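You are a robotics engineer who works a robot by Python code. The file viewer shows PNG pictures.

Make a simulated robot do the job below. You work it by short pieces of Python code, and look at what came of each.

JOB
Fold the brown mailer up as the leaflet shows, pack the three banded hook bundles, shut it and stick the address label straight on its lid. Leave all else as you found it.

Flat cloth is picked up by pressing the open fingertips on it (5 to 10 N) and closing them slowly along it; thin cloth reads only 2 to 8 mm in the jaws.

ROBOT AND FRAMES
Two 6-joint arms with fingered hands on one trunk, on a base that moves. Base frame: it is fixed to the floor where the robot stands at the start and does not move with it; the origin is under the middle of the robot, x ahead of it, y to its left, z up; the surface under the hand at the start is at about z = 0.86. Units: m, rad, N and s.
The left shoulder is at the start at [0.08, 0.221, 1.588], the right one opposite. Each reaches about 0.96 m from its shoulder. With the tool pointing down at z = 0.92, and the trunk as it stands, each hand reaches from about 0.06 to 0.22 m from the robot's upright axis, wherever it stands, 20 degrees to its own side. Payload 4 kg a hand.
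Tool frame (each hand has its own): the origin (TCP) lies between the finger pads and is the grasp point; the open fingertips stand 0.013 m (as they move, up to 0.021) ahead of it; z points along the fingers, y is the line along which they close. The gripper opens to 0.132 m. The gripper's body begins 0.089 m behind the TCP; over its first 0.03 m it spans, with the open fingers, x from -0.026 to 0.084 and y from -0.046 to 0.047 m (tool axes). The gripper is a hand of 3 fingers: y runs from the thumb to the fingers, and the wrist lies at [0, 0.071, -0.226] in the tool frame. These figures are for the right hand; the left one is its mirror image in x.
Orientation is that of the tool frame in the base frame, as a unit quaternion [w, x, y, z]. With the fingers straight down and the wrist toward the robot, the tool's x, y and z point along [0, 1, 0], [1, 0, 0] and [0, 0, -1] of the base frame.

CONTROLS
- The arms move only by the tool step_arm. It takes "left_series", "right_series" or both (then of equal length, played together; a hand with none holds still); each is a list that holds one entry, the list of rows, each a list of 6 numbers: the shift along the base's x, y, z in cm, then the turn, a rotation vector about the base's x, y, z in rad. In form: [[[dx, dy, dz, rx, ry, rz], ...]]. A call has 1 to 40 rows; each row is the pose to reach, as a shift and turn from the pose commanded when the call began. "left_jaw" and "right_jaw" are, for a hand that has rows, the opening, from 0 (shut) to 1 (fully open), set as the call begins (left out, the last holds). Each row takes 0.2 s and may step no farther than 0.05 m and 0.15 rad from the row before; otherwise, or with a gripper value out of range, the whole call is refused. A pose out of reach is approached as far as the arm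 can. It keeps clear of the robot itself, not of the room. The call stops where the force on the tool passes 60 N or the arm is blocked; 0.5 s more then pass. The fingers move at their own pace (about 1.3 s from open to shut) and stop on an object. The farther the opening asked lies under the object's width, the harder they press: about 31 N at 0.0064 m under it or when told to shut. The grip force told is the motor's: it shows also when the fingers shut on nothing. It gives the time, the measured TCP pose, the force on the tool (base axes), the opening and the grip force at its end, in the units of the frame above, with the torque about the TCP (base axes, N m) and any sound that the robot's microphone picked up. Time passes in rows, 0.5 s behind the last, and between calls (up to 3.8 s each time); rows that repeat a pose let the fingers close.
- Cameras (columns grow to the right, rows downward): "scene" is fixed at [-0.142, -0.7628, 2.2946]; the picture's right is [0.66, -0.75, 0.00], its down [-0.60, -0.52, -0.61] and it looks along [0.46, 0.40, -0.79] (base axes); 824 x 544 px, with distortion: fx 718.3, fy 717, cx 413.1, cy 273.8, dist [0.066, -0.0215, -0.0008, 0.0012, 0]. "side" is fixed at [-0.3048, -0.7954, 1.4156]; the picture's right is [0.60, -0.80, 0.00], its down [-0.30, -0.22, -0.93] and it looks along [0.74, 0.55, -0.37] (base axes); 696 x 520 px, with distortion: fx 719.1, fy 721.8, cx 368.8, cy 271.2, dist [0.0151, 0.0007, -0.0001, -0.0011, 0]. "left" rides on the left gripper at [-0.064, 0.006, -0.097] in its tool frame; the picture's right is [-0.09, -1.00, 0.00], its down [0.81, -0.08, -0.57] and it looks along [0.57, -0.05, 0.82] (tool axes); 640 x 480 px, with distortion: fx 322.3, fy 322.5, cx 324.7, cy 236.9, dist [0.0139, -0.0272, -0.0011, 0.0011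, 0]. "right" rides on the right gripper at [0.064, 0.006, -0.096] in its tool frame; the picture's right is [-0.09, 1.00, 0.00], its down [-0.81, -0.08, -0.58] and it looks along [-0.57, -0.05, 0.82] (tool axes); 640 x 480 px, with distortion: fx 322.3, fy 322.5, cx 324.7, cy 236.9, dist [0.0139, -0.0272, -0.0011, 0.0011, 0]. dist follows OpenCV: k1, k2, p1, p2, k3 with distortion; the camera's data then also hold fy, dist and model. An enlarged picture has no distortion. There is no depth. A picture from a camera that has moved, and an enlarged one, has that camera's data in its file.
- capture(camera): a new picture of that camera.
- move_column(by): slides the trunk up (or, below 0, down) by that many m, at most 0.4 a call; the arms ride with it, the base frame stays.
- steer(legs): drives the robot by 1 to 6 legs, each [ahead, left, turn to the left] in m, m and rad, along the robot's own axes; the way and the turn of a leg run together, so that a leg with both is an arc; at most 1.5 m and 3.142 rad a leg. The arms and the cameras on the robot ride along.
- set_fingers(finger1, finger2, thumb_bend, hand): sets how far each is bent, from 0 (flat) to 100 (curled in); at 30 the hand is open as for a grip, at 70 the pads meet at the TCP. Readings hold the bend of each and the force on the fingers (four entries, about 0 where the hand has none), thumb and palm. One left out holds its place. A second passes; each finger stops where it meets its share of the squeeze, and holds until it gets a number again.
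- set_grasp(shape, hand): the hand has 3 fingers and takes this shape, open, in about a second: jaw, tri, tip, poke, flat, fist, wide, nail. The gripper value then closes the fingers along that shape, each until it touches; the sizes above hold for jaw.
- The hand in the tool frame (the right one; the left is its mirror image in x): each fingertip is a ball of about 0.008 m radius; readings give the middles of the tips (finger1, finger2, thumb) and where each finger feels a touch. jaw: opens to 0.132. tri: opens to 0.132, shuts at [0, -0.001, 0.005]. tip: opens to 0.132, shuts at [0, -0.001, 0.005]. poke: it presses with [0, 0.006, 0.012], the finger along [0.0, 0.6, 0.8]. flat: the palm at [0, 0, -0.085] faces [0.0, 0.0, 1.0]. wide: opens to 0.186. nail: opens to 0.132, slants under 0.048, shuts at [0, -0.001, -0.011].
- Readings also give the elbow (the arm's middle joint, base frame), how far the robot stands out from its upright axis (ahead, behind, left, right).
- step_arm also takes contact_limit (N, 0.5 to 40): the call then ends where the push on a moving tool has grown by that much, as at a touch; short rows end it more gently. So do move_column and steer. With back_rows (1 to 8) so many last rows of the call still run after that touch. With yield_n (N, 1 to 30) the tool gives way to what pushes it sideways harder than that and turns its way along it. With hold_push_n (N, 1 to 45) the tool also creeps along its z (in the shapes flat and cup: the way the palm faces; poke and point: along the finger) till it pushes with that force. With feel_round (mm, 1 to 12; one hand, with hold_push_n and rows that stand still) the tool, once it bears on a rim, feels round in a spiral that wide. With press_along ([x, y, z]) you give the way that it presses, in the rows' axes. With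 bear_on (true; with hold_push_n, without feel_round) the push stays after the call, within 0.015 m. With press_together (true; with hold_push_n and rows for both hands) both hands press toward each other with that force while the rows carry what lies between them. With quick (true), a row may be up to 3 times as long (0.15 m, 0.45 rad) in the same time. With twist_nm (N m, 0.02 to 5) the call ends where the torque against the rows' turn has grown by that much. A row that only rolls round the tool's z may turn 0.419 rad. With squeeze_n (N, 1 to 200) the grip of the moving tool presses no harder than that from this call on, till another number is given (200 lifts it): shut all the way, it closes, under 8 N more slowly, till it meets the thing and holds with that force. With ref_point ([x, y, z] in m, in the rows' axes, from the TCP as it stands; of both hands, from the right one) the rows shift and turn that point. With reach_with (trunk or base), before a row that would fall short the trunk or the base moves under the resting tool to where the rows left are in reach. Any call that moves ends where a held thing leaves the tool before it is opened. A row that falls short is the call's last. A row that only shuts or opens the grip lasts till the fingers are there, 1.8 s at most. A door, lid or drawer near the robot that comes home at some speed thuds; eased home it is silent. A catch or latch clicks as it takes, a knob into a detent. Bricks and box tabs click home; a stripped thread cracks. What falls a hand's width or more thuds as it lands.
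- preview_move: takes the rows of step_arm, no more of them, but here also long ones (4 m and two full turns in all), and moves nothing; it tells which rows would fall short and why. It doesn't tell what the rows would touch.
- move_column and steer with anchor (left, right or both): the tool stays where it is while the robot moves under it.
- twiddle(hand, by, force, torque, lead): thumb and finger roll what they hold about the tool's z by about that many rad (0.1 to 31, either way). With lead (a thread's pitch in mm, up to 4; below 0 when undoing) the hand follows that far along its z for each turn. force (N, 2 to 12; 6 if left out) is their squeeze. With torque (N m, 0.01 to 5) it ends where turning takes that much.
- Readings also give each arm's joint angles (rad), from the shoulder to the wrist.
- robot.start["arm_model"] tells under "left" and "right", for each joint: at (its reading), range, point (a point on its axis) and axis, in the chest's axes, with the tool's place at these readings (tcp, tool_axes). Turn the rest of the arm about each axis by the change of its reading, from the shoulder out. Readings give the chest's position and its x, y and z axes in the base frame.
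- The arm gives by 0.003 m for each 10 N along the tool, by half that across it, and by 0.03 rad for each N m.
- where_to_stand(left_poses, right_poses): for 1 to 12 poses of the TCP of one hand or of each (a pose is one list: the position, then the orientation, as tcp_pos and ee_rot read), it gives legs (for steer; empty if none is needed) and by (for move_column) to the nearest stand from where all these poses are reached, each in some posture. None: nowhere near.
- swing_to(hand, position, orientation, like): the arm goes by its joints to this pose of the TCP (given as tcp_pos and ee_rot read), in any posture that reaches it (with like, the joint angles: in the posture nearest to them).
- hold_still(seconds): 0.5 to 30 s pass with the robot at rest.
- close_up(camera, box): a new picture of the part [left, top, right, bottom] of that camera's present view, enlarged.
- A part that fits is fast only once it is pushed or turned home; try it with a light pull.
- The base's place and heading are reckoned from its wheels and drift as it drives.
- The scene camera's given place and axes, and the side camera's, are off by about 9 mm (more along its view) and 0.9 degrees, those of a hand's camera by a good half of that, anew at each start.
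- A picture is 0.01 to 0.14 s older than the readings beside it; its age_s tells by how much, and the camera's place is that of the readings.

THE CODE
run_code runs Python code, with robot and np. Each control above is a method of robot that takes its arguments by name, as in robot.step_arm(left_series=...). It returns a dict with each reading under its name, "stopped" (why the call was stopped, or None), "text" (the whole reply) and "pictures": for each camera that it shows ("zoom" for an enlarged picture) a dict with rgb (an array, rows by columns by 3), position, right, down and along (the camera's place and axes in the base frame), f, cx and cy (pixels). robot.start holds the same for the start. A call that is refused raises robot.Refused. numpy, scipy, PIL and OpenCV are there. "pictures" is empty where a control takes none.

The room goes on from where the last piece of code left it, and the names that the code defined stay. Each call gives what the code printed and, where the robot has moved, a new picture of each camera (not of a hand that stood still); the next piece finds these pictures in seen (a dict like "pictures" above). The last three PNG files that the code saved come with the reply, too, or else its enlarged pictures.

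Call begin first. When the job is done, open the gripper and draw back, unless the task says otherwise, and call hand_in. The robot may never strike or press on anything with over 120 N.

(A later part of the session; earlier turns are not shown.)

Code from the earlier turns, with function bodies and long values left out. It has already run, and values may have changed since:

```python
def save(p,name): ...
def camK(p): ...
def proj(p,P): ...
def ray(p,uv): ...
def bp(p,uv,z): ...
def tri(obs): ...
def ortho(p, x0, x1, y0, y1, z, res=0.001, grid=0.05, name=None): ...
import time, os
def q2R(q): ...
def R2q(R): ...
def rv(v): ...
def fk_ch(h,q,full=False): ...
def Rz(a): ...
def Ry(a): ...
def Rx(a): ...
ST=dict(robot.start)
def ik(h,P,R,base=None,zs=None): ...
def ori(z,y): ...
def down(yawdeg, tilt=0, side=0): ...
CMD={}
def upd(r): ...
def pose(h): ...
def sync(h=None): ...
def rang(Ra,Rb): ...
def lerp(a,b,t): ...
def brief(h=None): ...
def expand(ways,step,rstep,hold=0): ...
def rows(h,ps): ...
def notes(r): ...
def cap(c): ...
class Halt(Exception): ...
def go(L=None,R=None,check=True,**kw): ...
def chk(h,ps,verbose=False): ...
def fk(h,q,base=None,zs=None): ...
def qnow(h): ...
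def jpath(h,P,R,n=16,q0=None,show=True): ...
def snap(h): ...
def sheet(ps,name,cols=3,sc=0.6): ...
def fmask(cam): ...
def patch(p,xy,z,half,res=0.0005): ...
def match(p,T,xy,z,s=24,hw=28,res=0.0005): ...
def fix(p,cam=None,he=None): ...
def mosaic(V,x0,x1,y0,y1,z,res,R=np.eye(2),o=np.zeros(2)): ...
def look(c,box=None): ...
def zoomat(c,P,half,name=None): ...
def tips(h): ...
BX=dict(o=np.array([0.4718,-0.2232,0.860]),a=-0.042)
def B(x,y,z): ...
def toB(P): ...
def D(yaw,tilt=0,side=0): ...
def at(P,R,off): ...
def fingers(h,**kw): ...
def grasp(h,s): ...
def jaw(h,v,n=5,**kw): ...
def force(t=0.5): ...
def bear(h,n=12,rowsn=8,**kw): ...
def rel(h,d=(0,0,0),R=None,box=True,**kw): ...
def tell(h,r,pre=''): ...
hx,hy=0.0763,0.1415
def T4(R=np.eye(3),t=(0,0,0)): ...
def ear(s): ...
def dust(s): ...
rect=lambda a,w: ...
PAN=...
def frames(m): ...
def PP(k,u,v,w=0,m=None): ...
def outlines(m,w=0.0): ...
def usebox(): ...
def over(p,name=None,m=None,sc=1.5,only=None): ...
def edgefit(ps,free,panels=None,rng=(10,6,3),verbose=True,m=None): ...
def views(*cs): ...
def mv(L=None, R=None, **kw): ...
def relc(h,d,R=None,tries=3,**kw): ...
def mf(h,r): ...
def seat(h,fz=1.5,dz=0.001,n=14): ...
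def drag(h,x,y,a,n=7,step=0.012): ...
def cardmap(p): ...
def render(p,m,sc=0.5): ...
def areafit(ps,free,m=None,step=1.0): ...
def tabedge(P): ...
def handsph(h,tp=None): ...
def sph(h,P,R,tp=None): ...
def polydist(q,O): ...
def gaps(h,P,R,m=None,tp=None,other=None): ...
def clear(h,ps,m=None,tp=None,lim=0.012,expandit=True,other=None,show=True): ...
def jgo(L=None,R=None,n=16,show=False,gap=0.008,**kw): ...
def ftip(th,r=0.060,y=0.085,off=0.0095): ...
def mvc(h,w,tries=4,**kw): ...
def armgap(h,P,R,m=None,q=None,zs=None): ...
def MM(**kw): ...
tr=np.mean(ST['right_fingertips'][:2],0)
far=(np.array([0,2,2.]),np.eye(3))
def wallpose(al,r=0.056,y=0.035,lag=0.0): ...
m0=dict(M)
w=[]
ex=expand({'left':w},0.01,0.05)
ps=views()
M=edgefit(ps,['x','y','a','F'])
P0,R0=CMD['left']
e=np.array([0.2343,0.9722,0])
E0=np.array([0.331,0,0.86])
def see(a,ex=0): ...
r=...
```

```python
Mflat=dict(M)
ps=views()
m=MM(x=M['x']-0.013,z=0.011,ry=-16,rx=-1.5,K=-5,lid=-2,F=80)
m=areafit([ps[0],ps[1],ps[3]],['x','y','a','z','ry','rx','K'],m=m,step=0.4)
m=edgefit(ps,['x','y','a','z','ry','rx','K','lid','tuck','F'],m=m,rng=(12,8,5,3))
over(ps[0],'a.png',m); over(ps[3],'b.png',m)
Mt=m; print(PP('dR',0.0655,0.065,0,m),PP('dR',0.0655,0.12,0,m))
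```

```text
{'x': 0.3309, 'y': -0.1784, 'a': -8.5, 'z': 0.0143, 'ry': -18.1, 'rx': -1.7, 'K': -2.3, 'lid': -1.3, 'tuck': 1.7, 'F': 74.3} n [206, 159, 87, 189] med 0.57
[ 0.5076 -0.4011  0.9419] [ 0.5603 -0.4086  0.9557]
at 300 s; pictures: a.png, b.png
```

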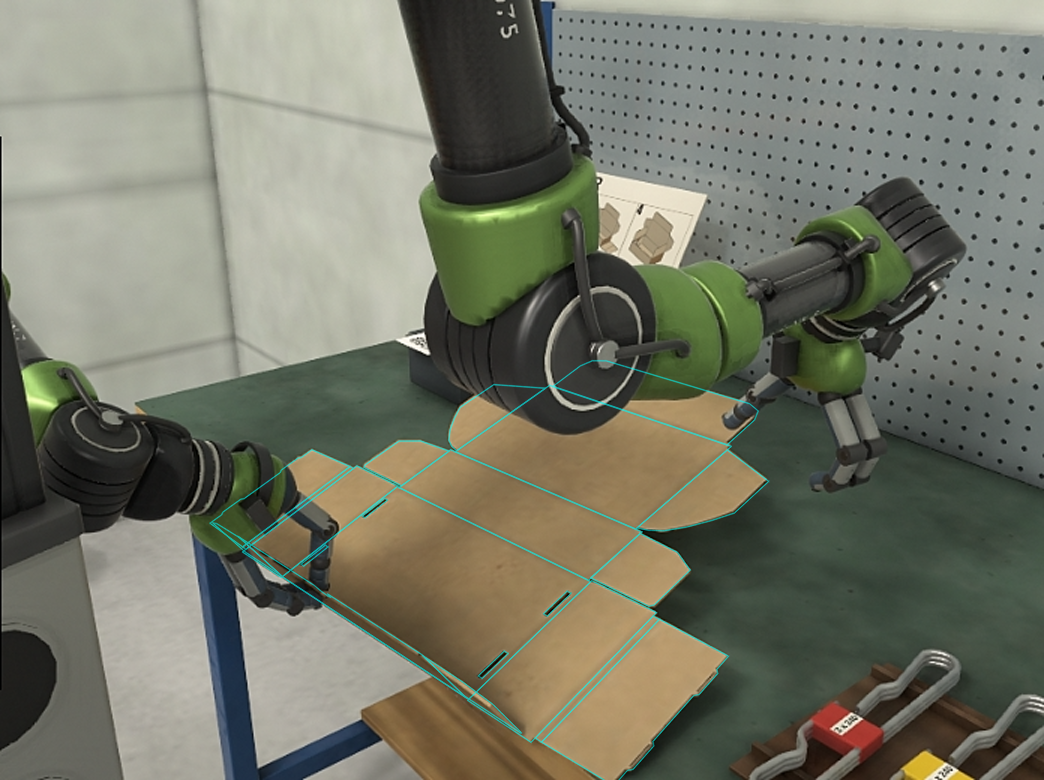

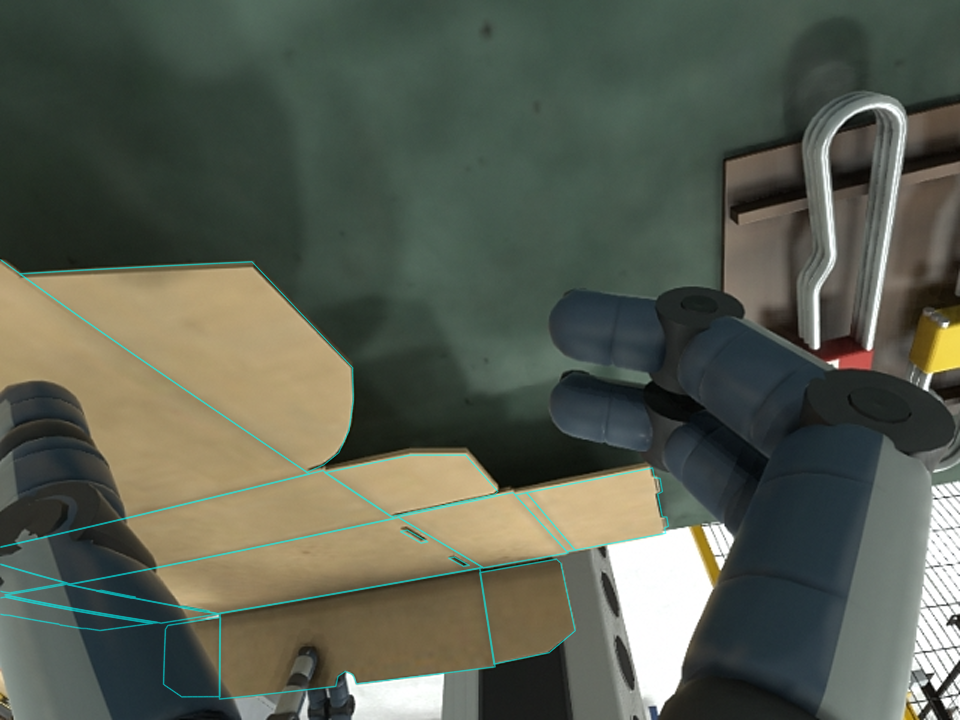

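```python
M=dict(Mt); usebox()
def hookR(lean,tilt=-25): return Rz(BX['a'])@Ry(-np.radians(lean))@down(-90,tilt)
Rr=hookR(22)
p1=at(PP('dR',0.095,0.088,0.03),Rr,tr); p2=at(PP('dR',0.085,0.088,-0.019),Rr,tr); p3=at(PP('dR',0.040,0.088,-0.019),Rr,tr)
chk('right',[p1,p2,p3],True); print(clear('right',[p1,p2,p3]))
```

```text
right margin 0.45 jump 0.13 worst [ 0.35 -0.    1.47  1.17 -1.56  1.05] end [ 0.2   0.05  1.26  1.2  -1.37  0.95]
right gaps: dR 4mm(f1_m@24/25)
0.0038598398297264754
at 300 s; pictures: none, as the robot has not moved
```

```python
go(R=[p1,p2,p3],step=0.015,quiet=True,hold=1)
save(look('right'),'a.png')
# lower the base, the right hand following the flap down to about 3 cm
mflat=MM(x=0.3345,y=-0.1784,a=-8.5,z=0,rx=0,ry=0,K=0,lid=0,tuck=0,F=80)
wl=[];wr=[]
for t in np.linspace(0,1,7)[1:]:
    wl.append(see(17*(1-t),0.003*(1-t)))
    m={k:Mt[k]+(mflat[k]-Mt[k])*t for k in Mt}; m['K']+=7*t
    wr.append(at(PP('dR',0.040,0.088,-0.019+0.006*t,m),Rr,tr))
clear('right',wr[-1:],m=m,expandit=False)
r=go(L=wl,R=wr,step=0.006,rstep=0.04,hold=2,quiet=True); print(mf('left',r),mf('right',r),ST['right_finger forces'])
```

```text
right gaps: dR -3mm(f1_m@0/1), table -8mm(f2_m@0/1)
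[ 0.0987 -0.3897 -0.11  ] [-1.3479 -0.8586  9.5   ] [0.4, 11.3, 0.1, 0.0, 0.0, 0.0]
at 306 s; pictures: scene, right, left, side, a.png
```

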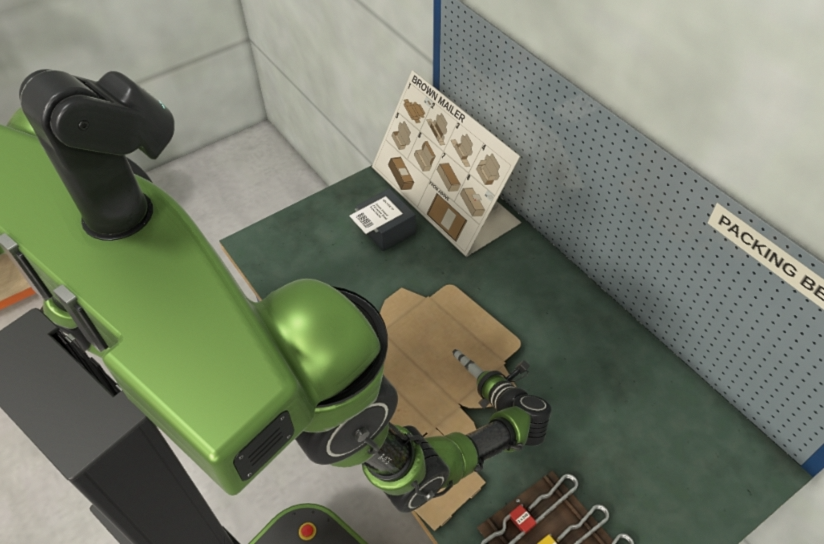

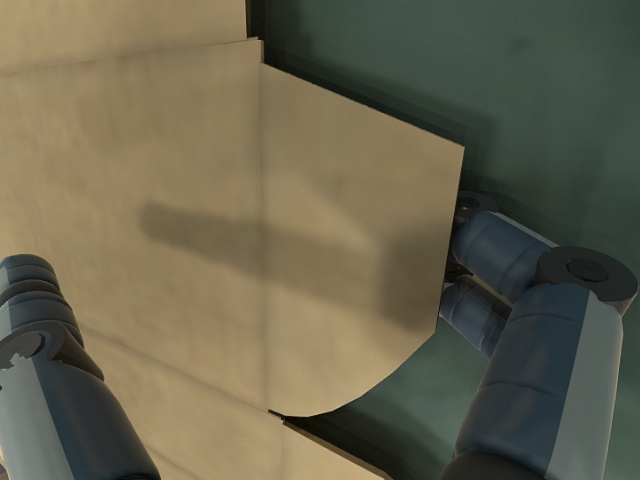

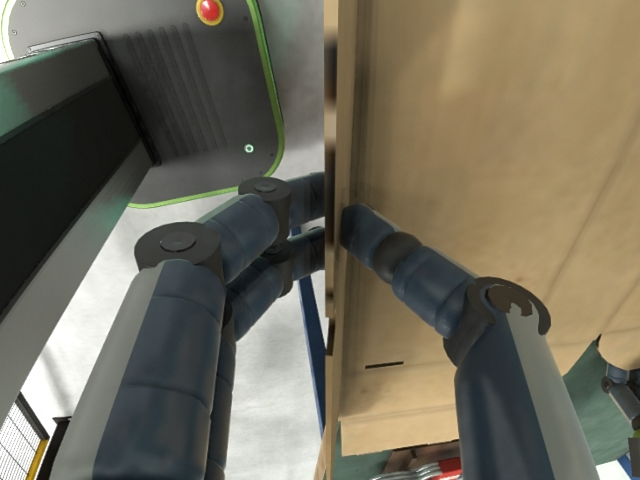

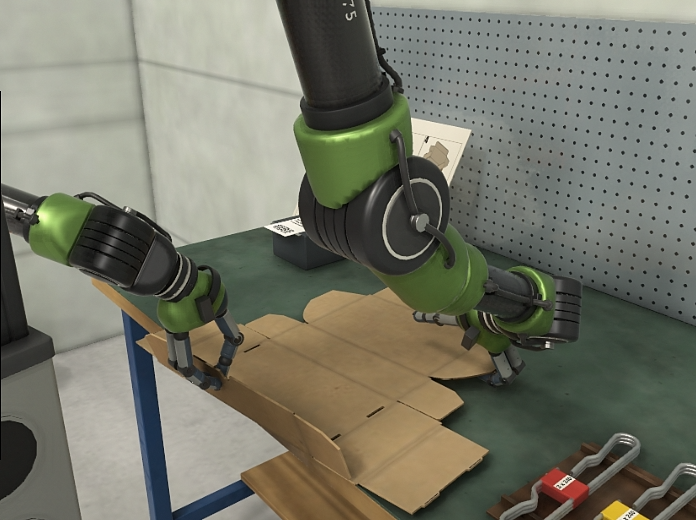

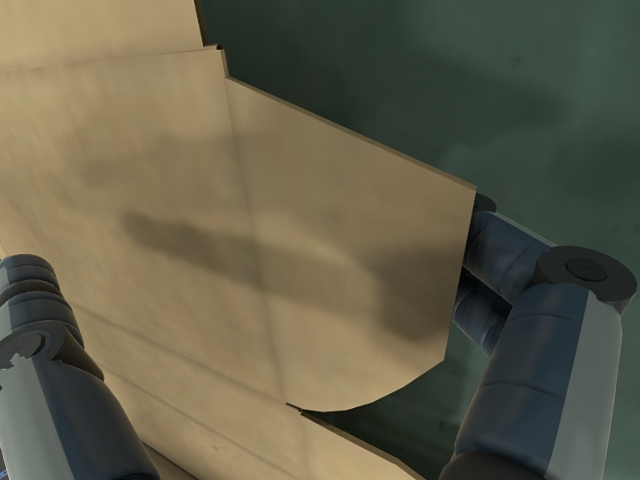

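```python
M=dict(mflat); usebox()
r=relc('right',(0,0,0.016),hold=2); print(mf('right',r))
d=np.array([0.085,-0.022,0])
r=go(L=(CMD['left'][0]+d+[0,0,0.001],None),R=(CMD['right'][0]+d,None),step=0.008,hold=2,quiet=True); print(mf('left',r),mf('right',r))
M['x']+=d[0]; M['y']+=d[1]; usebox()
jaw('left',0.45,6); r=relc('left',(0,0,0.07))
ps=views(); m=edgefit(ps,['x','y','a','z','ry','rx','K','lid','dR','F'],m=MM(K=8,F=80),rng=(12,8,5,3)); over(ps[0],'a.png',m)
```

```text
[ 0.5597 -0.159  -0.15  ]
[-0.1116  0.2058  0.64  ] [-0.0188  0.0579 -0.55  ]
{'x': 0.4189, 'y': -0.2002, 'a': -7.2, 'z': 0.0107, 'ry': -5.3, 'rx': -0.8, 'K': -2.2, 'lid': 1.9, 'dR': 3.0, 'F': 76.0} n [276, 209, 147, 29] med 0.41
at 314 s; pictures: scene, right, left, side, a.png
```

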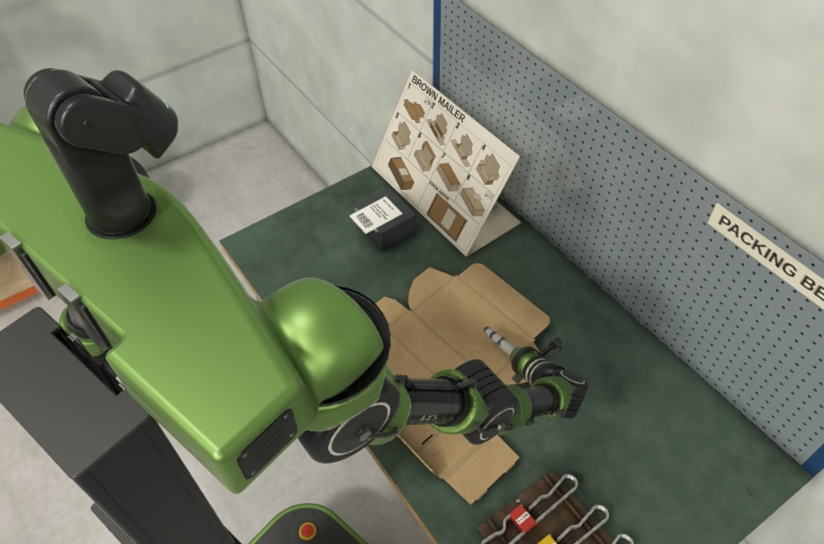

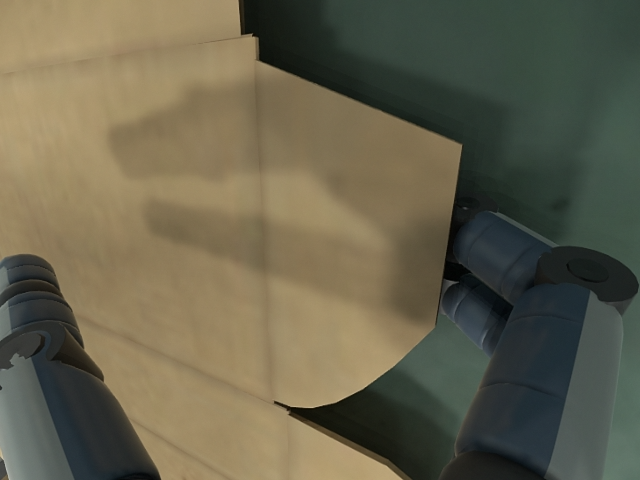

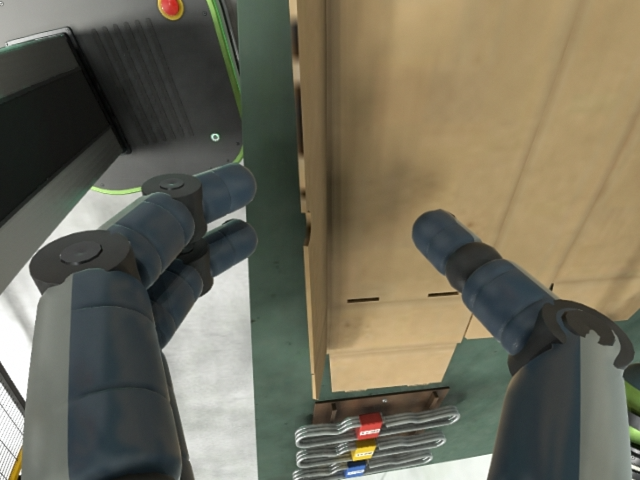

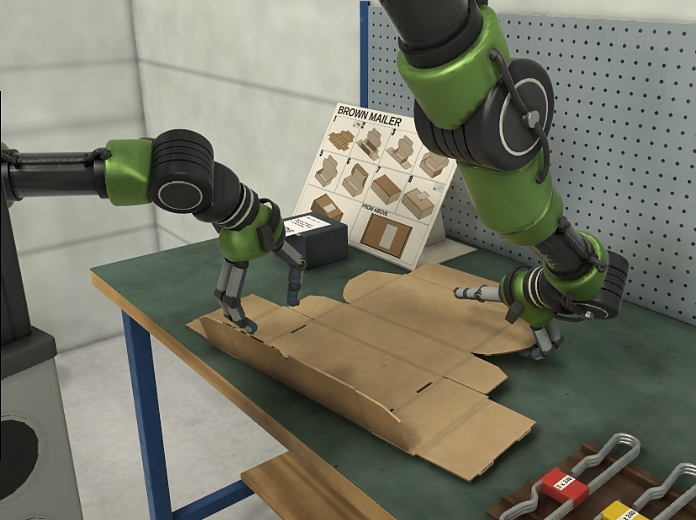

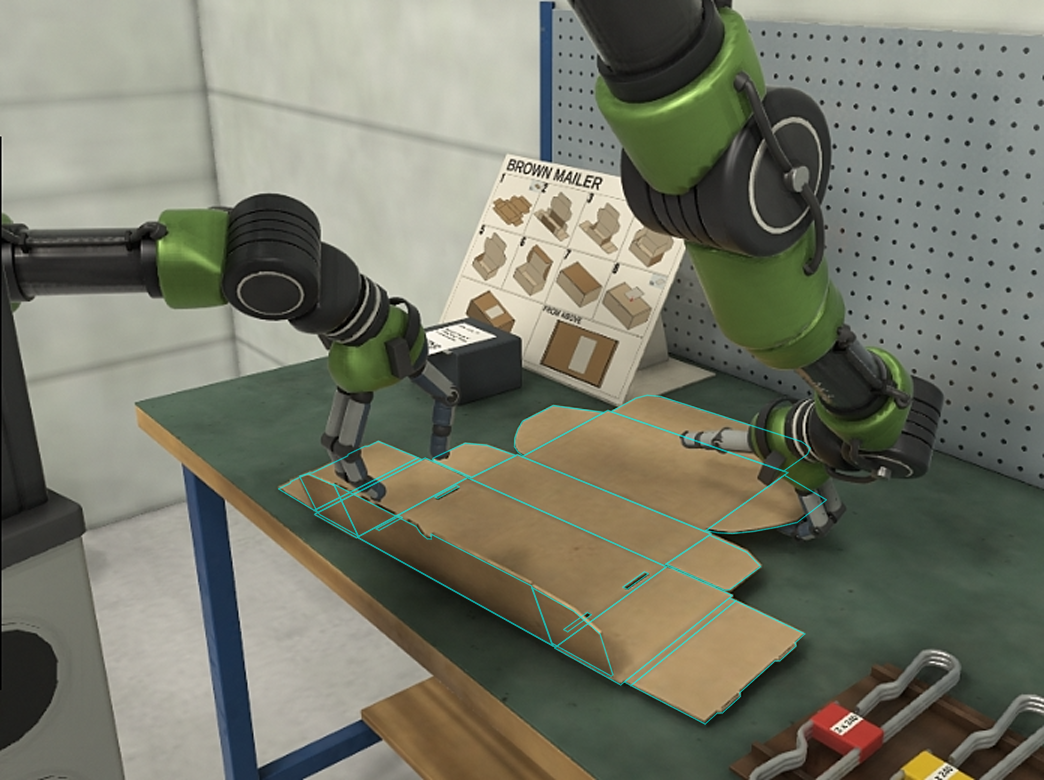

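```python
Mt=m; M.update(x=0.4185,y=-0.2002,a=-7.2,F=76); usebox()
OPEN={'left':[[-0.012,0.074,0.005],[0.012,0.074,0.005],[0,-0.075,0.004]],'right':[[0.012,0.074,0.005],[-0.012,0.074,0.005],[0,-0.075,0.004]]}
def jawtips(h,v):
    t=np.array(OPEN[h]); t[:2,1]=0.008+0.066*v; t[2,1]=-0.009-0.066*v; return t
def rest_on(h,x,y,R,tp,z=0.003):
    P=B(x,y,0.05); C,r,N=sph(h,P,R,tp); return P-[0,0,(C[:,2]-r).min()-0.86-z],R
for v in (1.0,0.2):
  for yaw in (-90,-120,90):
    for lean in (0,12,20,28):
      for x in (-0.035,-0.02,0.0):
        tp=jawtips('left',v); R=Rz(BX['a'])@Ry(-np.radians(lean))@down(yaw); P,R=rest_on('left',x,0.04,R,tp)
        g=gaps('left',P,R,MM(K=132,lid=-60),tp,far)
        if g['F'][0]<0.003 or g['K'][0]<0.003: continue
        for l in range(0,-70,-4):
            gg=gaps('left',P,R,MM(K=132,lid=l),tp,far); 
            if all(min(gaps('left',P,R,MM(K=132,lid=ll),tp,far)[k][0] for k in ('lid','tuck','dL','dR'))>0 for ll in range(l,-70,-8)): break
        print(v,yaw,lean,x,'F %.0f K %.0f lid %d ik %.2f'%(g['F'][0]*1e3,g['K'][0]*1e3,l,armgap('left',P,R)[0]))
```

```text
1.0 -90 0 -0.035 F 21 K 38 lid -44 ik 0.27
1.0 -90 0 -0.02 F 29 K 23 lid -48 ik 0.29
1.0 -90 0 0.0 F 34 K 4 lid -60 ik 0.31
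1.0 -90 12 -0.035 F 21 K 45 lid -28 ik 0.35
1.0 -90 12 -0.02 F 18 K 30 lid -32 ik 0.37
1.0 -90 12 0.0 F 14 K 11 lid -44 ik 0.39
1.0 -90 20 -0.035 F 13 K 47 lid -20 ik 0.40
1.0 -90 20 -0.02 F 15 K 33 lid -24 ik 0.42
1.0 -90 20 0.0 F 4 K 14 lid -32 ik 0.45
1.0 -90 28 -0.035 F 4 K 50 lid -12 ik 0.45
1.0 -90 28 -0.02 F 17 K 35 lid -16 ik 0.47
1.0 90 0 -0.035 F 21 K 38 lid -68 ik 0.73
1.0 90 0 -0.02 F 36 K 23 lid -68 ik 0.72
1.0 90 0 0.0 F 56 K 4 lid -68 ik 0.72
1.0 90 12 -0.035 F 21 K 45 lid -48 ik 0.92
1.0 90 12 -0.02 F 34 K 30 lid -60 ik 0.91
1.0 90 12 0.0 F 45 K 11 lid -68 ik 0.90
1.0 90 20 -0.035 F 13 K 47 lid -36 ik 0.88
1.0 90 20 -0.02 F 23 K 33 lid -48 ik 0.92
1.0 90 20 0.0 F 31 K 14 lid -60 ik 0.97
1.0 90 28 -0.035 F 3 K 50 lid -28 ik 0.82
1.0 90 28 -0.02 F 14 K 35 lid -36 ik 0.86
1.0 90 28 0.0 F 17 K 17 lid -48 ik 0.91
0.2 -90 0 -0.035 F 21 K 37 lid -44 ik 0.27
0.2 -90 0 -0.02 F 29 K 22 lid -48 ik 0.29
0.2 -90 12 -0.035 F 21 K 45 lid -28 ik 0.35
0.2 -90 12 -0.02 F 18 K 31 lid -32 ik 0.37
0.2 -90 12 0.0 F 14 K 11 lid -44 ik 0.39
0.2 -90 20 -0.035 F 14 K 47 lid -20 ik 0.40
0.2 -90 20 -0.02 F 15 K 33 lid -24 ik 0.42
0.2 -90 20 0.0 F 4 K 14 lid -32 ik 0.45
0.2 -90 28 -0.035 F 5 K 48 lid -12 ik 0.45
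0.2 -90 28 -0.02 F 18 K 35 lid -16 ik 0.47
0.2 -120 0 -0.035 F 7 K 24 lid -32 ik 0.55
0.2 -120 0 -0.02 F 21 K 9 lid -40 ik 0.57
0.2 -120 12 -0.02 F 13 K 20 lid -24 ik 0.63
0.2 -120 20 -0.02 F 8 K 25 lid -16 ik 0.66
0.2 -120 20 0.0 F 8 K 5 lid -28 ik 0.69
0.2 90 0 -0.035 F 21 K 37 lid -68 ik 0.73
0.2 90 0 -0.02 F 36 K 22 lid -68 ik 0.72
0.2 90 12 -0.035 F 21 K 45 lid -48 ik 0.92
0.2 90 12 -0.02 F 34 K 31 lid -60 ik 0.91
0.2 90 12 0.0 F 45 K 11 lid -68 ik 0.90
0.2 90 20 -0.035 F 13 K 47 lid -36 ik 0.88
0.2 90 20 -0.02 F 23 K 33 lid -48 ik 0.92
0.2 90 20 0.0 F 31 K 14 lid -60 ik 0.97
0.2 90 28 -0.035 F 3 K 48 lid -28 ik 0.82
0.2 90 28 -0.02 F 14 K 35 lid -36 ik 0.86
0.2 90 28 0.0 F 17 K 17 lid -48 ik 0.91
at 314 s; pictures: none, as the robot has not moved
```

```python
relc('left',(0,0.02,0.03)); jaw('left',1.0,5)
Rl=Rz(BX['a'])@Ry(-np.radians(24))@down(-90); Ph,_=rest_on('left',-0.025,0.04,Rl,None)
Ms=M; M=Mt
jgo(L=(Ph+[0,0,0.11],Rl),show=True)
w=[(Ph+[0.01,0,0.03],Rl)]; clear('left',w); go(L=w,quiet=True)
M=Ms
r=go(L=[(Ph+[0,0,0.01],Rl),(Ph-[0,0,0.006],Rl)],step=0.005,contact_limit=8,quiet=True); print(r['stopped']); 
r=bear('left',30,8,press_along=[0,0,-1]); brief()
ps=views(); M=edgefit(ps,['x','y','a','K','lid','dR','F'],m=MM(K=7,dR=5),rng=(12,8,5,3)); usebox(); print(toB(tips('left')))
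Fr=frames(M)['dR']; print((tips('right')-Fr[:3,3])@Fr[:3,:3])
```

```text
left tips min [ 0.2536 -0.2393  0.968 ] max [ 0.4141 -0.0785  1.0107] q [-0.83 -0.16  1.8  -0.79 -1.8  -0.83]
left gaps: clear
stopped in row 9 (left hand): the force on the tool changed by as much as was asked; the commanded pose now lies on the row's line, as far along as the tool got
  > left_mean force: [-0.4, 5.32, 22.98] | left_still pressing with: 30 | left_touch: [[-0.0161, 0.0807, 0.0106], -, [-0.0054, -0.0833, 0.0093]] | right_mean force: [0.72, -0.61, -1.16] | right_touch: [[0.012, 0.0262, -0.0161], -, -] | left joints allow a turn about the tool's z of: [1.92, -3.84]
L p [ 0.4005 -0.1592  0.8763] z [ 0.4  -0.09 -0.91] y [-0.13 -0.99  0.04] F [0.9, 7.3, 30.8] op 0.1316 fing [22.0, 0.1, 0.0, 0.0, 8.7, 0.0]
R p [ 0.6333 -0.3742  0.8857] z [ 0.4   0.37 -0.84] y [ 0.02 -0.92 -0.4 ] F [1.1, -1.0, -0.9] op 0.1189 fing [1.6, 0.0, 0.0, 0.0, 0.1, 0.0]
{'x': 0.4204, 'y': -0.2006, 'a': -7.2, 'K': 8.3, 'lid': 2.8, 'dR': 6.4, 'F': 75.9} n [265, 222, 80, 41] med 0.51
[[-0.0345 -0.0362  0.0094]
 [-0.0129 -0.0353  0.0199]
 [-0.0231  0.1146  0.0093]]
[[ 0.0451  0.0945 -0.0089]
 [ 0.0439  0.0714 -0.0123]
 [-0.0655  0.0745  0.0618]]
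at 327 s; pictures: scene, left, side
```

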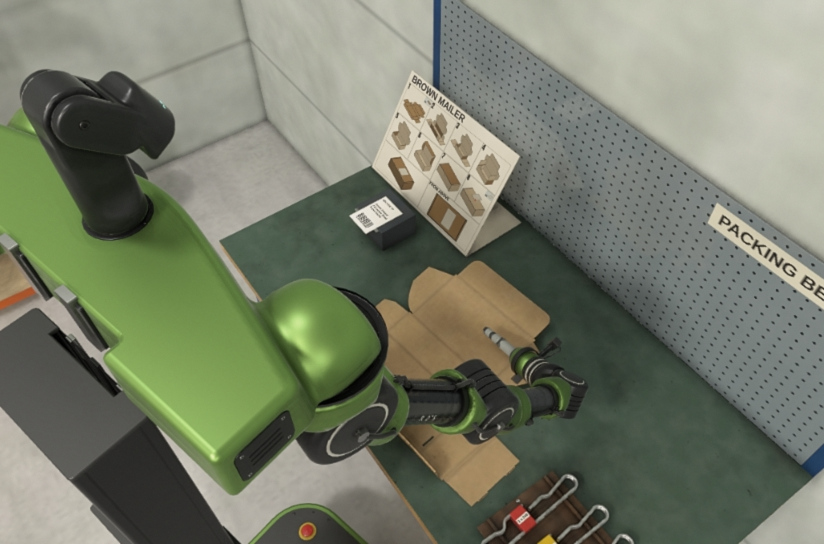

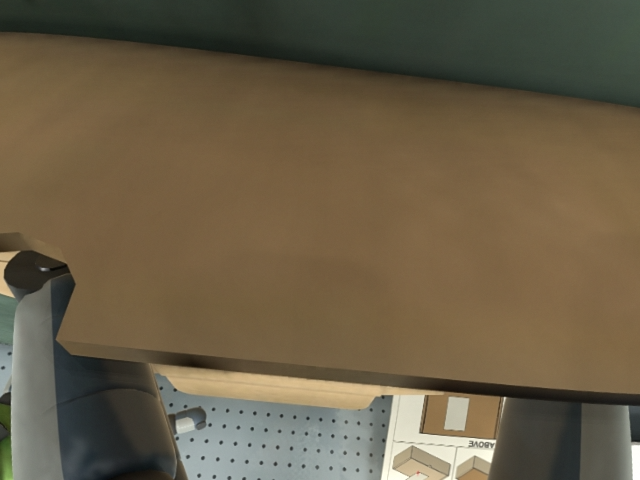

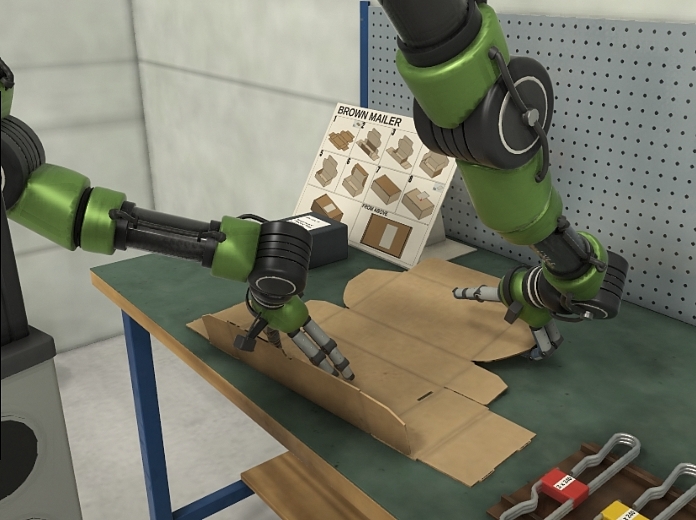

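```python
def ph1(K):
    s=min(1,K/30); m=MM(K=K,lid=3+9*s,dR=6+6*s)
    lean=22+(K+m['lid']-11)*0.85
    return at(PP('dR',0.044,0.083,-0.0105,m),hookR(lean),tr),m
Ks=list(range(12,86,4)); W1=[ph1(K) for K in Ks]
chk('right',[w for w,_ in W1],True); clear('right',[w for w,_ in W1],m=[m for _,m in W1],expandit=False)
for seg in (W1[:5],W1[5:10]):
    r=mvc('right',[w for w,_ in seg],step=0.012,rstep=0.07,hold=2); print(mf('right',r),ST['right_finger forces'],r['stopped'])
    ps=views('side','scene','right'); m=edgefit(ps,['x','y','a','K','lid','dR'],m=seg[-1][1],rng=(14,8,5,3))
    Fr=frames(m)['dR']; print((tips('right')[:2]-Fr[:3,3])@Fr[:3,:3])
over(ps[0],'a.png',m)
```

```text
right margin 0.61 jump 0.37 worst [ 0.33 -0.26  1.28  1.71 -1.4  -0.63] end [ 0.33 -0.26  1.28  1.71 -1.4  -0.63]
right gaps: dR 0mm(f1_d@0/19)
[ 0.7567 -0.2477 -2.41  ] [2.3, 0.1, 0.0, 0.1, 0.0, 0.1] None
{'x': 0.4208, 'y': -0.2011, 'a': -7.1, 'K': 27.1, 'lid': 8.7, 'dR': 16.8} n [237, 188, 47] med 0.52
[[ 0.0441  0.0924 -0.0059]
 [ 0.0427  0.0694 -0.009 ]]
[ 1.2431 -0.4285 -2.04  ] [1.7, 0.1, 0.1, 0.0, 0.1, 0.1] None
{'x': 0.4205, 'y': -0.2007, 'a': -6.9, 'K': 46.3, 'lid': 8.8, 'dR': 18.8} n [227, 189, 50] med 0.55
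[[ 0.0459  0.0943 -0.0057]
 [ 0.0447  0.0711 -0.0081]]
at 332 s; pictures: scene, right, side, a.png
```

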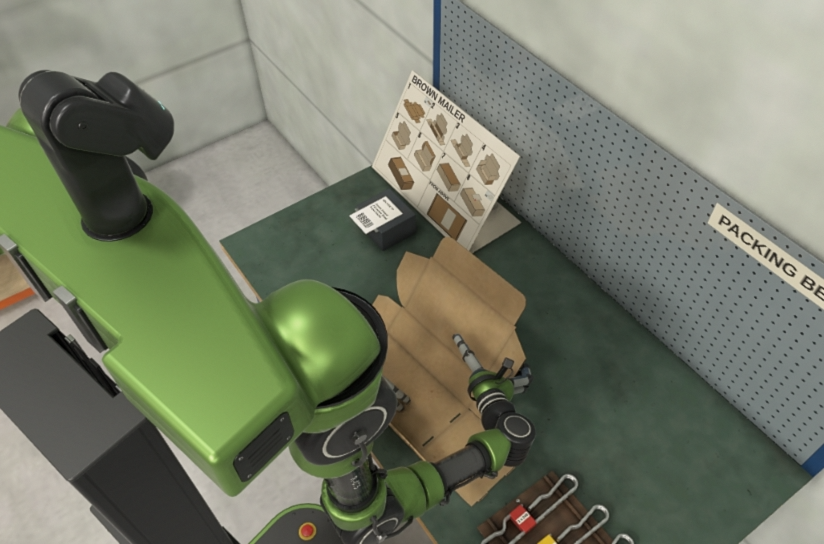

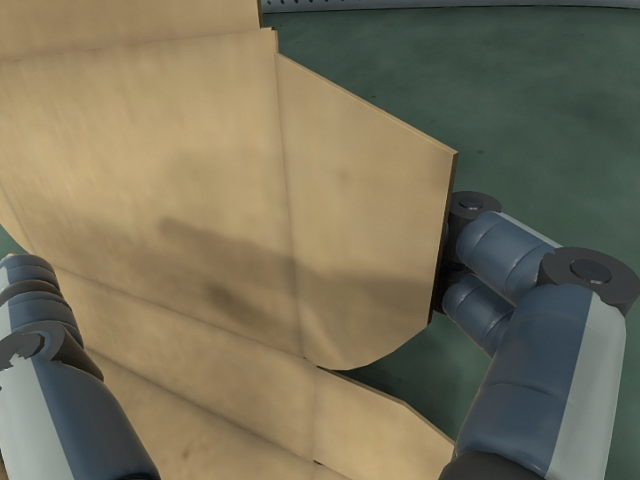

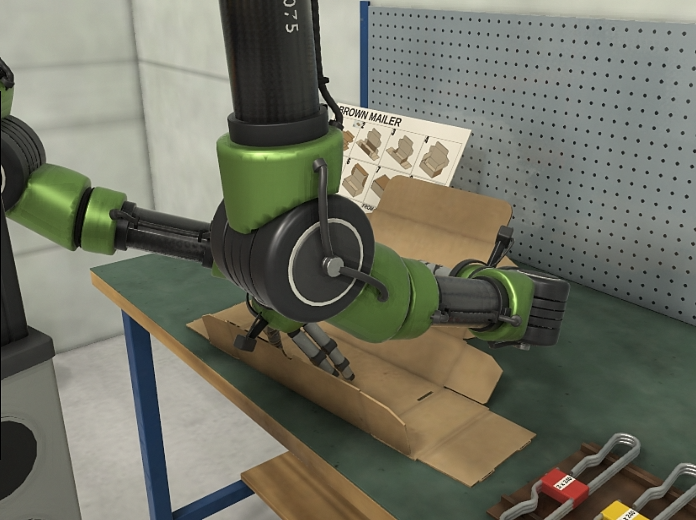

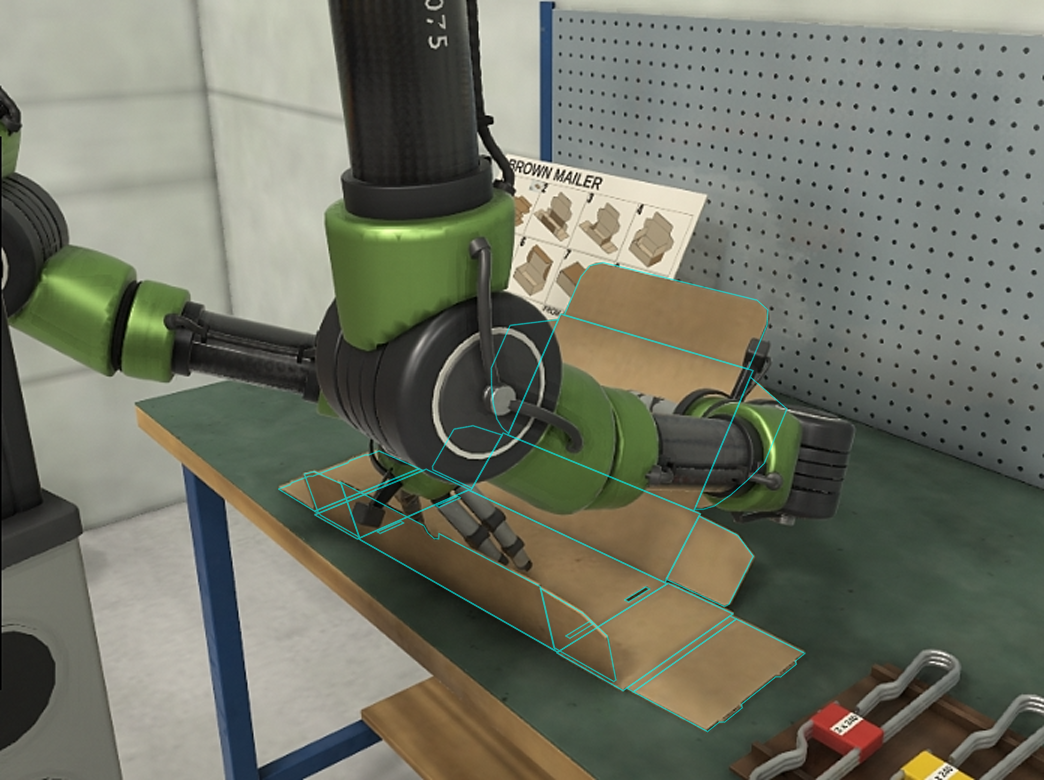

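```python
M.update(x=0.4205,y=-0.2007,a=-7.0); usebox()
def ph1(K):
    m=MM(K=K+2,lid=9,dR=13)
    lean=22+(K+1)*0.85 if K<48 else 63.6+(K-48)*0.45
    return at(PP('dR',0.042,0.083,-0.0105,m),hookR(lean),tr),m
Ks=list(range(52,101,4)); W1=[ph1(K) for K in Ks]
chk('right',[w for w,_ in W1],True); clear('right',[w for w,_ in W1],m=[m for _,m in W1],expandit=False)
```

```text
right margin 0.60 jump 0.06 worst [ 0.38 -0.39  1.43  1.64 -1.41 -0.48] end [ 0.38 -0.39  1.43  1.64 -1.41 -0.48]
right gaps: dR -4mm(f2_d@12/13)
at 332 s; pictures: none, as the robot has not moved
```

```python
for seg in (W1[:6],W1[6:]):
    r=mvc('right',[w for w,_ in seg],step=0.012,rstep=0.07,hold=2); print(mf('right',r),ST['right_finger forces'],r['stopped'])
    ps=views('side','scene','right'); m=edgefit(ps,['x','y','a','K','lid','dR'],m=seg[-1][1],rng=(14,8,5,3))
    Fr=frames(m)['dR']; print((tips('right')[:2]-Fr[:3,3])@Fr[:3,:3])
over(ps[1],'a.png',m)
back=[ph1(K)[0] for K in range(96,43,-6)]
r=mvc('right',back,step=0.015,rstep=0.08,hold=2); print(mf('right',r),ST['right_finger forces'])
ps=views('side','scene','right'); m=areafit(ps[1:],['K','lid'],m=MM(K=60,lid=2,dR=3),step=0.5); m=edgefit(ps,['x','y','a','K','lid','dR'],m=m,rng=(14,8,5,3)); over(ps[1],'b.png',m)
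```

```text
[ 1.4038 -0.684  -0.78  ] [0.5, 1.9, 0.1, 0.0, 0.1, 0.0] None
{'x': 0.4197, 'y': -0.2011, 'a': -6.9, 'K': 68.1, 'lid': 10.8, 'dR': 21.8} n [195, 230, 63] med 0.5
[[ 0.0452  0.0952 -0.0059]
 [ 0.0445  0.0723 -0.0061]]
[ 1.7838 -0.4963 -0.47  ] [0.0, 1.8, 0.0, 0.0, 0.1, 0.1] None
{'x': 0.4209, 'y': -0.2005, 'a': -6.9, 'K': 98.5, 'lid': 7.8, 'dR': 21.6} n [156, 181, 79] med 0.5
[[ 0.0436  0.0965 -0.012 ]
 [ 0.0466  0.0732 -0.0071]]
[ 0.1041 -0.0275  0.09  ] [0.1, 0.0, 0.0, 0.1, 0.0, 0.1]
{'x': 0.4202, 'y': -0.2011, 'a': -7.1, 'K': 56.2, 'lid': 3.2, 'dR': 9.4} n [234, 193, 34] med 0.52
at 341 s; pictures: scene, side, a.png, b.png
```

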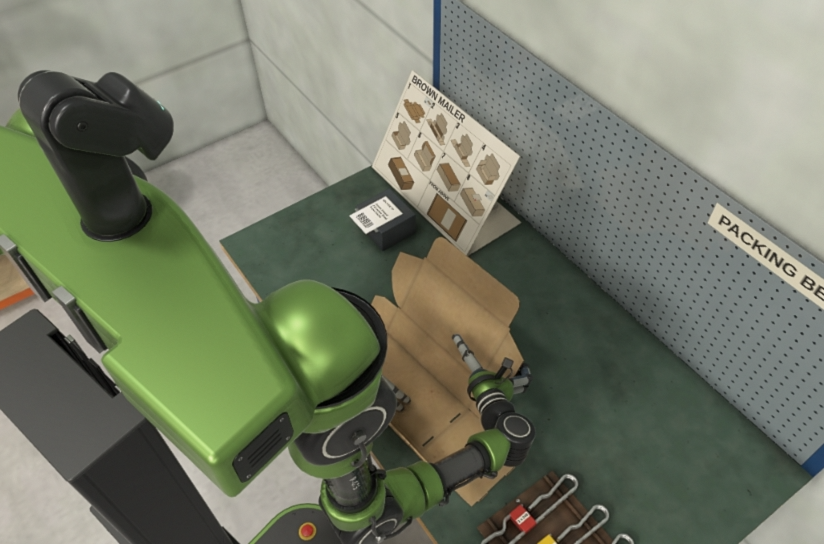

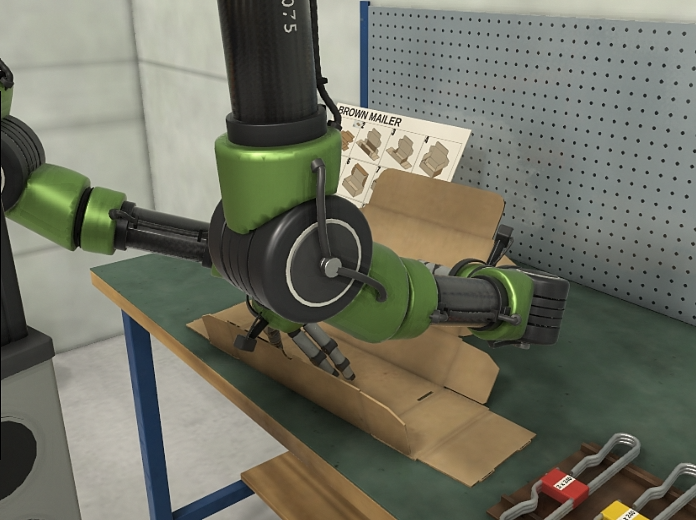

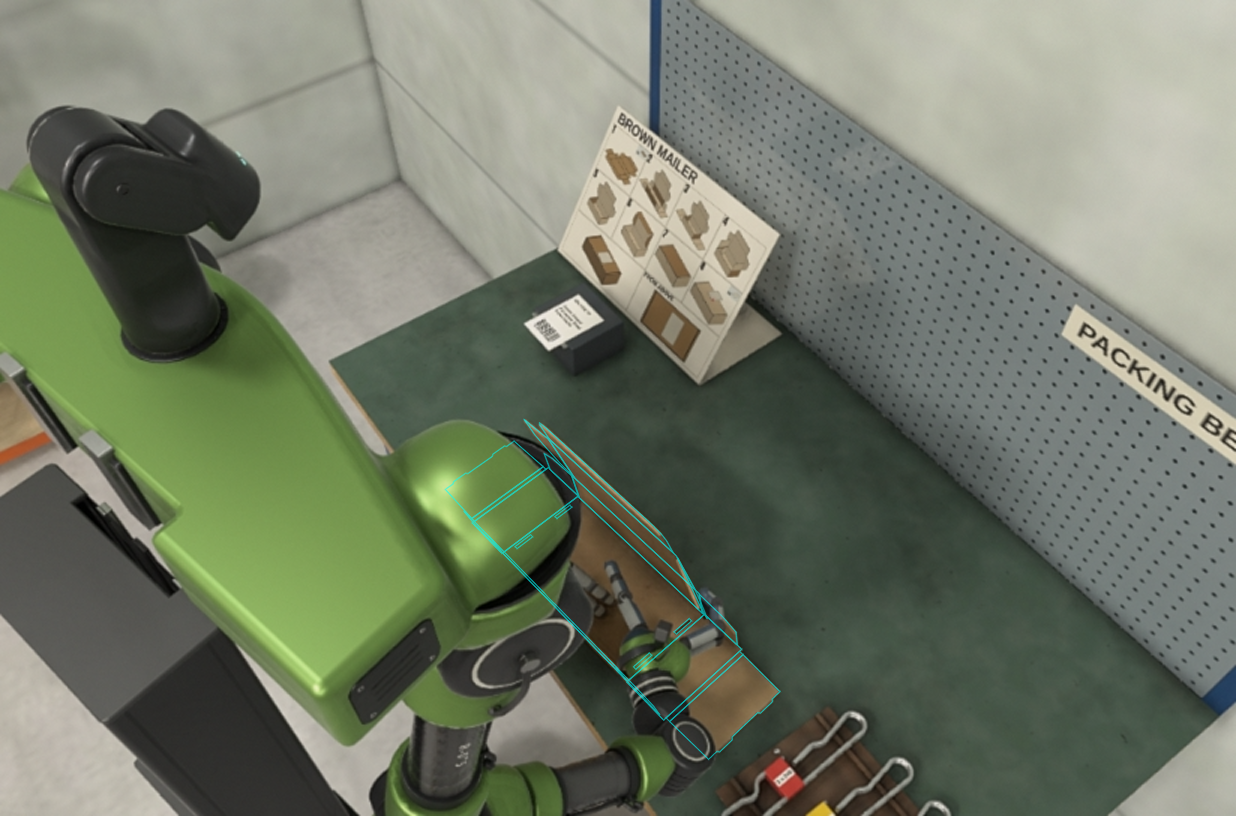

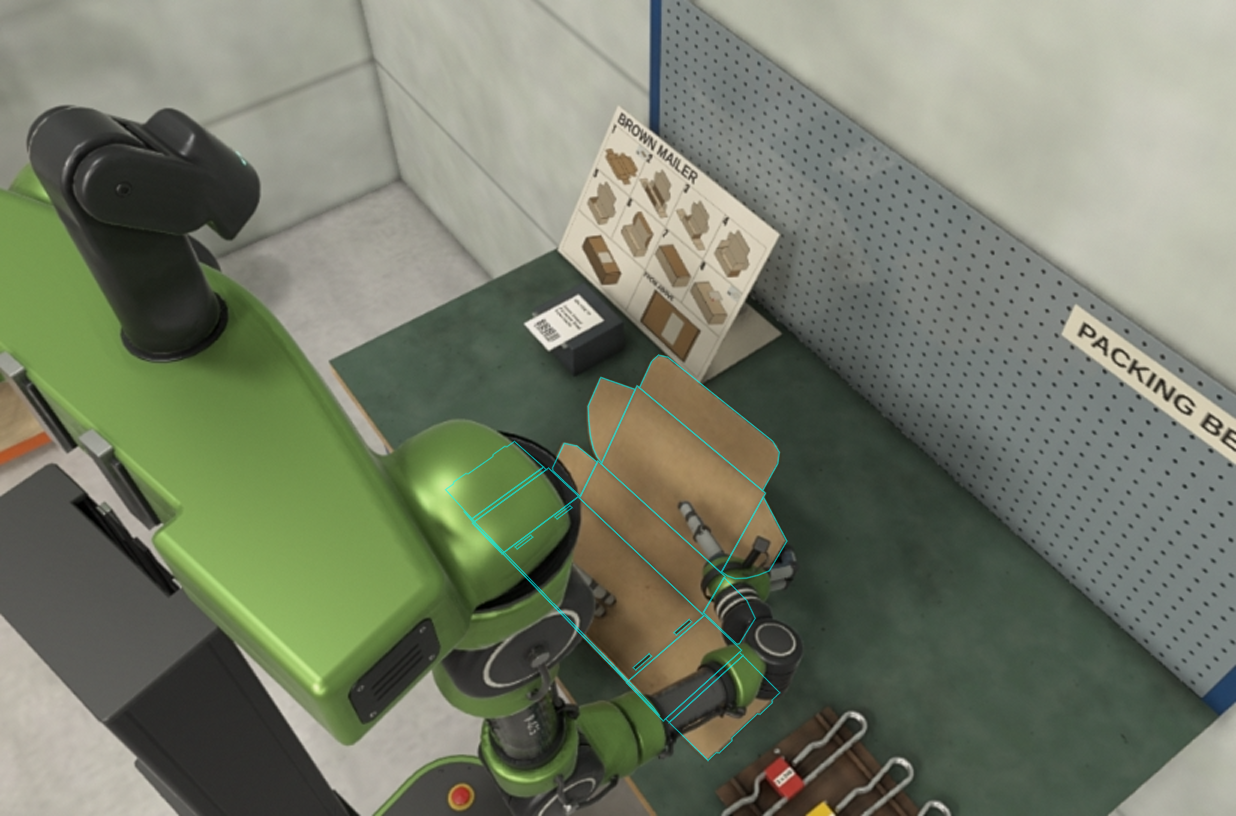

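```python
M=dict(m); usebox()
def touchpose(h,k,u,v,side,R,m,tp=None,which=None):
    # put the hand so that its foremost fingertip touches face `side` (+1 inner, -1 outer) of panel k at (u,v)
    Fr=frames(m)[k]; n=Fr[:3,2]*side; T=np.array(ST[h+'_fingertips'] if tp is None else tp)
    idx=list(range(3)) if which is None else which
    i=min(idx,key=lambda i:(R@T[i])@n)
    return at((Fr@[u,v,side*0.0095,1])[:3],R,T[i]),i
def score(h,P,R,m,tp,k,other=None,zs=None):
    g=gaps(h,P,R,m,tp,other); mg,ag,q=armgap(h,P,R,m,zs=zs)
    d=min((v[0]+(0.012 if (kk==k and v[1].endswith('_d')) else 0)) for kk,v in g.items())
    return d,mg,ag,q
cfgs={'hook':np.array(ST['right_fingertips']),'shut':jawtips('right',0.0),'open':jawtips('right',1.0)}
res=[]
t0=time.time()
for name,tp in cfgs.items():
  for az in range(30,200,20):      # heading in which the fingers point
    for el in (20,35,50,65):
      z=np.array([np.cos(np.radians(az))*np.cos(np.radians(el)),np.sin(np.radians(az))*np.cos(np.radians(el)),-np.sin(np.radians(el))])
      for roll in range(0,360,30):
        R0=ori(z,[0,0,1])@Rz(np.radians(roll))
        for follow in (0.5,1.0):
          ok=[]
          for K,l in ((95,2),(56,2),(132,-18)):
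            mm=MM(K=K,lid=l); R=Rz(BX['a'])@Ry(-np.radians((K-95)*follow))@R0
            (P,R),i=touchpose('right','K',0.062,-0.122,-1,R,mm,tp)
            s=ik('right',P,R,zs=1.5)
            if not s or max(t[0] for t in s)<0.1: break
            d,mg,ag,q=score('right',P,R,mm,tp,'K',zs=1.5)
            if d<0.002 or ag<0.005: break
            ok.append((d,mg,ag,armgap('right',P,R,mm)[0]))
          if len(ok)==3: res.append((name,az,el,roll,follow,*np.min(ok,0).round(3)))
print(time.time()-t0,len(res))
for r_ in sorted(res,key=lambda t:-(min(t[5],0.01)*50+min(t[6],0.4)+(t[8]>0.1)))[:25]: print(r_[:5],np.array(r_[5:]))
```

```text
27.99091362953186 0
at 341 s; pictures: none, as the robot has not moved
```

```python
def gaps2(h,P,R,m=None,tp=None,other=None):
    C,r,N=sph(h,P,R,tp); Fr=frames(m or M); out={}
    for k in PAN:
        q=(C-Fr[k][:3,3])@Fr[k][:3,:3]; out[k]=np.hypot(polydist(q[:,:2],np.array(PAN[k][3])),np.maximum(np.abs(q[:,2])-0.0015,0))-r
    e=(C[:,0]-(0.331+0.241*C[:,1]))*0.972; out['table']=np.hypot(np.maximum(-e,0),np.maximum(C[:,2]-0.86,0))-r
    o='left' if h=='right' else 'right'; C2,r2,N2=sph(o,*(other or CMD[o]))
    out['hand']=(np.linalg.norm(C[:,None]-C2,axis=-1)-r[:,None]-r2).min(1)-0.005
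    return out,N
def score(h,P,R,m,tp,ks,other=None):
    g,N=gaps2(h,P,R,m,tp,other); dist=np.array([n.endswith('_d') for n in N]); best=(9,'')
    for k,d in g.items():
        d=d+(dist*0.01 if k in ks else 0)
        if d.min()<best[0]: best=(d.min(),k+':'+N[d.argmin()])
    return best
res=[]; t0=time.time()
for name,tp in cfgs.items():
  for az in range(50,200,20):
    for el in (20,35,50,65):
      z=np.array([np.cos(np.radians(az))*np.cos(np.radians(el)),np.sin(np.radians(az))*np.cos(np.radians(el)),-np.sin(np.radians(el))])
      for roll in range(0,360,30):
        R0=ori(z,[0,0,1])@Rz(np.radians(roll))
        for follow in (0.6,1.0):
          ok=[]
          for K,l in ((95,2),(56,2),(132,-18)):
            mm=MM(K=K,lid=l); R=Rz(BX['a'])@Ry(-np.radians((K-95)*follow))@R0
            (P,R),i=touchpose('right','K',0.06,-0.115,-1,R,mm,tp)
            mgs=[max([t[0] for t in ik('right',P,R,zs=zs)]+[-9]) for zs in (1.588,1.5,1.42,1.34)]
            if max(mgs)<0.05: break
            d,why=score('right',P,R,mm,tp,('K','lid','eKR'))
            if d<-0.002: break
            ok.append((d,*mgs))
          if len(ok)==3: res.append((name,az,el,roll,follow,*np.min(ok,0).round(3)))
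print(time.time()-t0,len(res))
for r_ in sorted(res,key=lambda t:-(min(t[5],0.01)*50+min(max(t[6:]),0.4)))[:30]: print(r_[:5],np.array(r_[5:]))
```

```text
18.689149379730225 18
('open', 130, 50, 240, 0.6) [ 0.004 -9.    -9.     0.384  0.289]
('open', 110, 35, 210, 1.0) [ 0.005 -9.    -9.    -9.     0.326]
('open', 110, 35, 240, 0.6) [ 0.002 -9.    -9.     0.596  0.525]
('open', 130, 35, 210, 0.6) [ 0.008 -9.    -9.    -9.     0.078]
('open', 110, 20, 210, 0.6) [ 0.004 -9.    -9.     0.197  0.26 ]
('open', 150, 65, 270, 0.6) [ 0.001 -9.    -9.     0.428  0.258]
('open', 130, 65, 240, 1.0) [ 0.004 -9.    -9.    -9.     0.246]
('open', 110, 35, 210, 0.6) [ 0.002 -9.    -9.     0.329  0.338]
('open', 130, 65, 240, 0.6) [ 0.001 -9.    -9.     0.388  0.258]
('open', 150, 50, 240, 0.6) [ 0.007 -9.    -9.    -9.     0.08 ]
('open', 110, 50, 240, 0.6) [-0.    -9.     0.348  0.58   0.463]
('open', 90, 20, 210, 1.0) [-0.001 -9.    -9.     0.296  0.391]
('open', 170, 65, 270, 0.6) [ 0.004 -9.    -9.    -9.     0.106]
('open', 130, 35, 240, 0.6) [-0.001 -9.    -9.    -9.     0.306]
('open', 150, 65, 240, 0.6) [ 0.001 -9.    -9.     0.202  0.078]
('shut', 150, 65, 240, 0.6) [ 0.001 -9.    -9.     0.109 -0.021]
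('hook', 50, 50, 60, 0.6) [ 0.001 -9.     0.074 -0.136 -0.309]
('shut', 170, 65, 270, 0.6) [-0.001 -9.    -9.     0.139 -0.017]
at 341 s; pictures: none, as the robot has not moved
```

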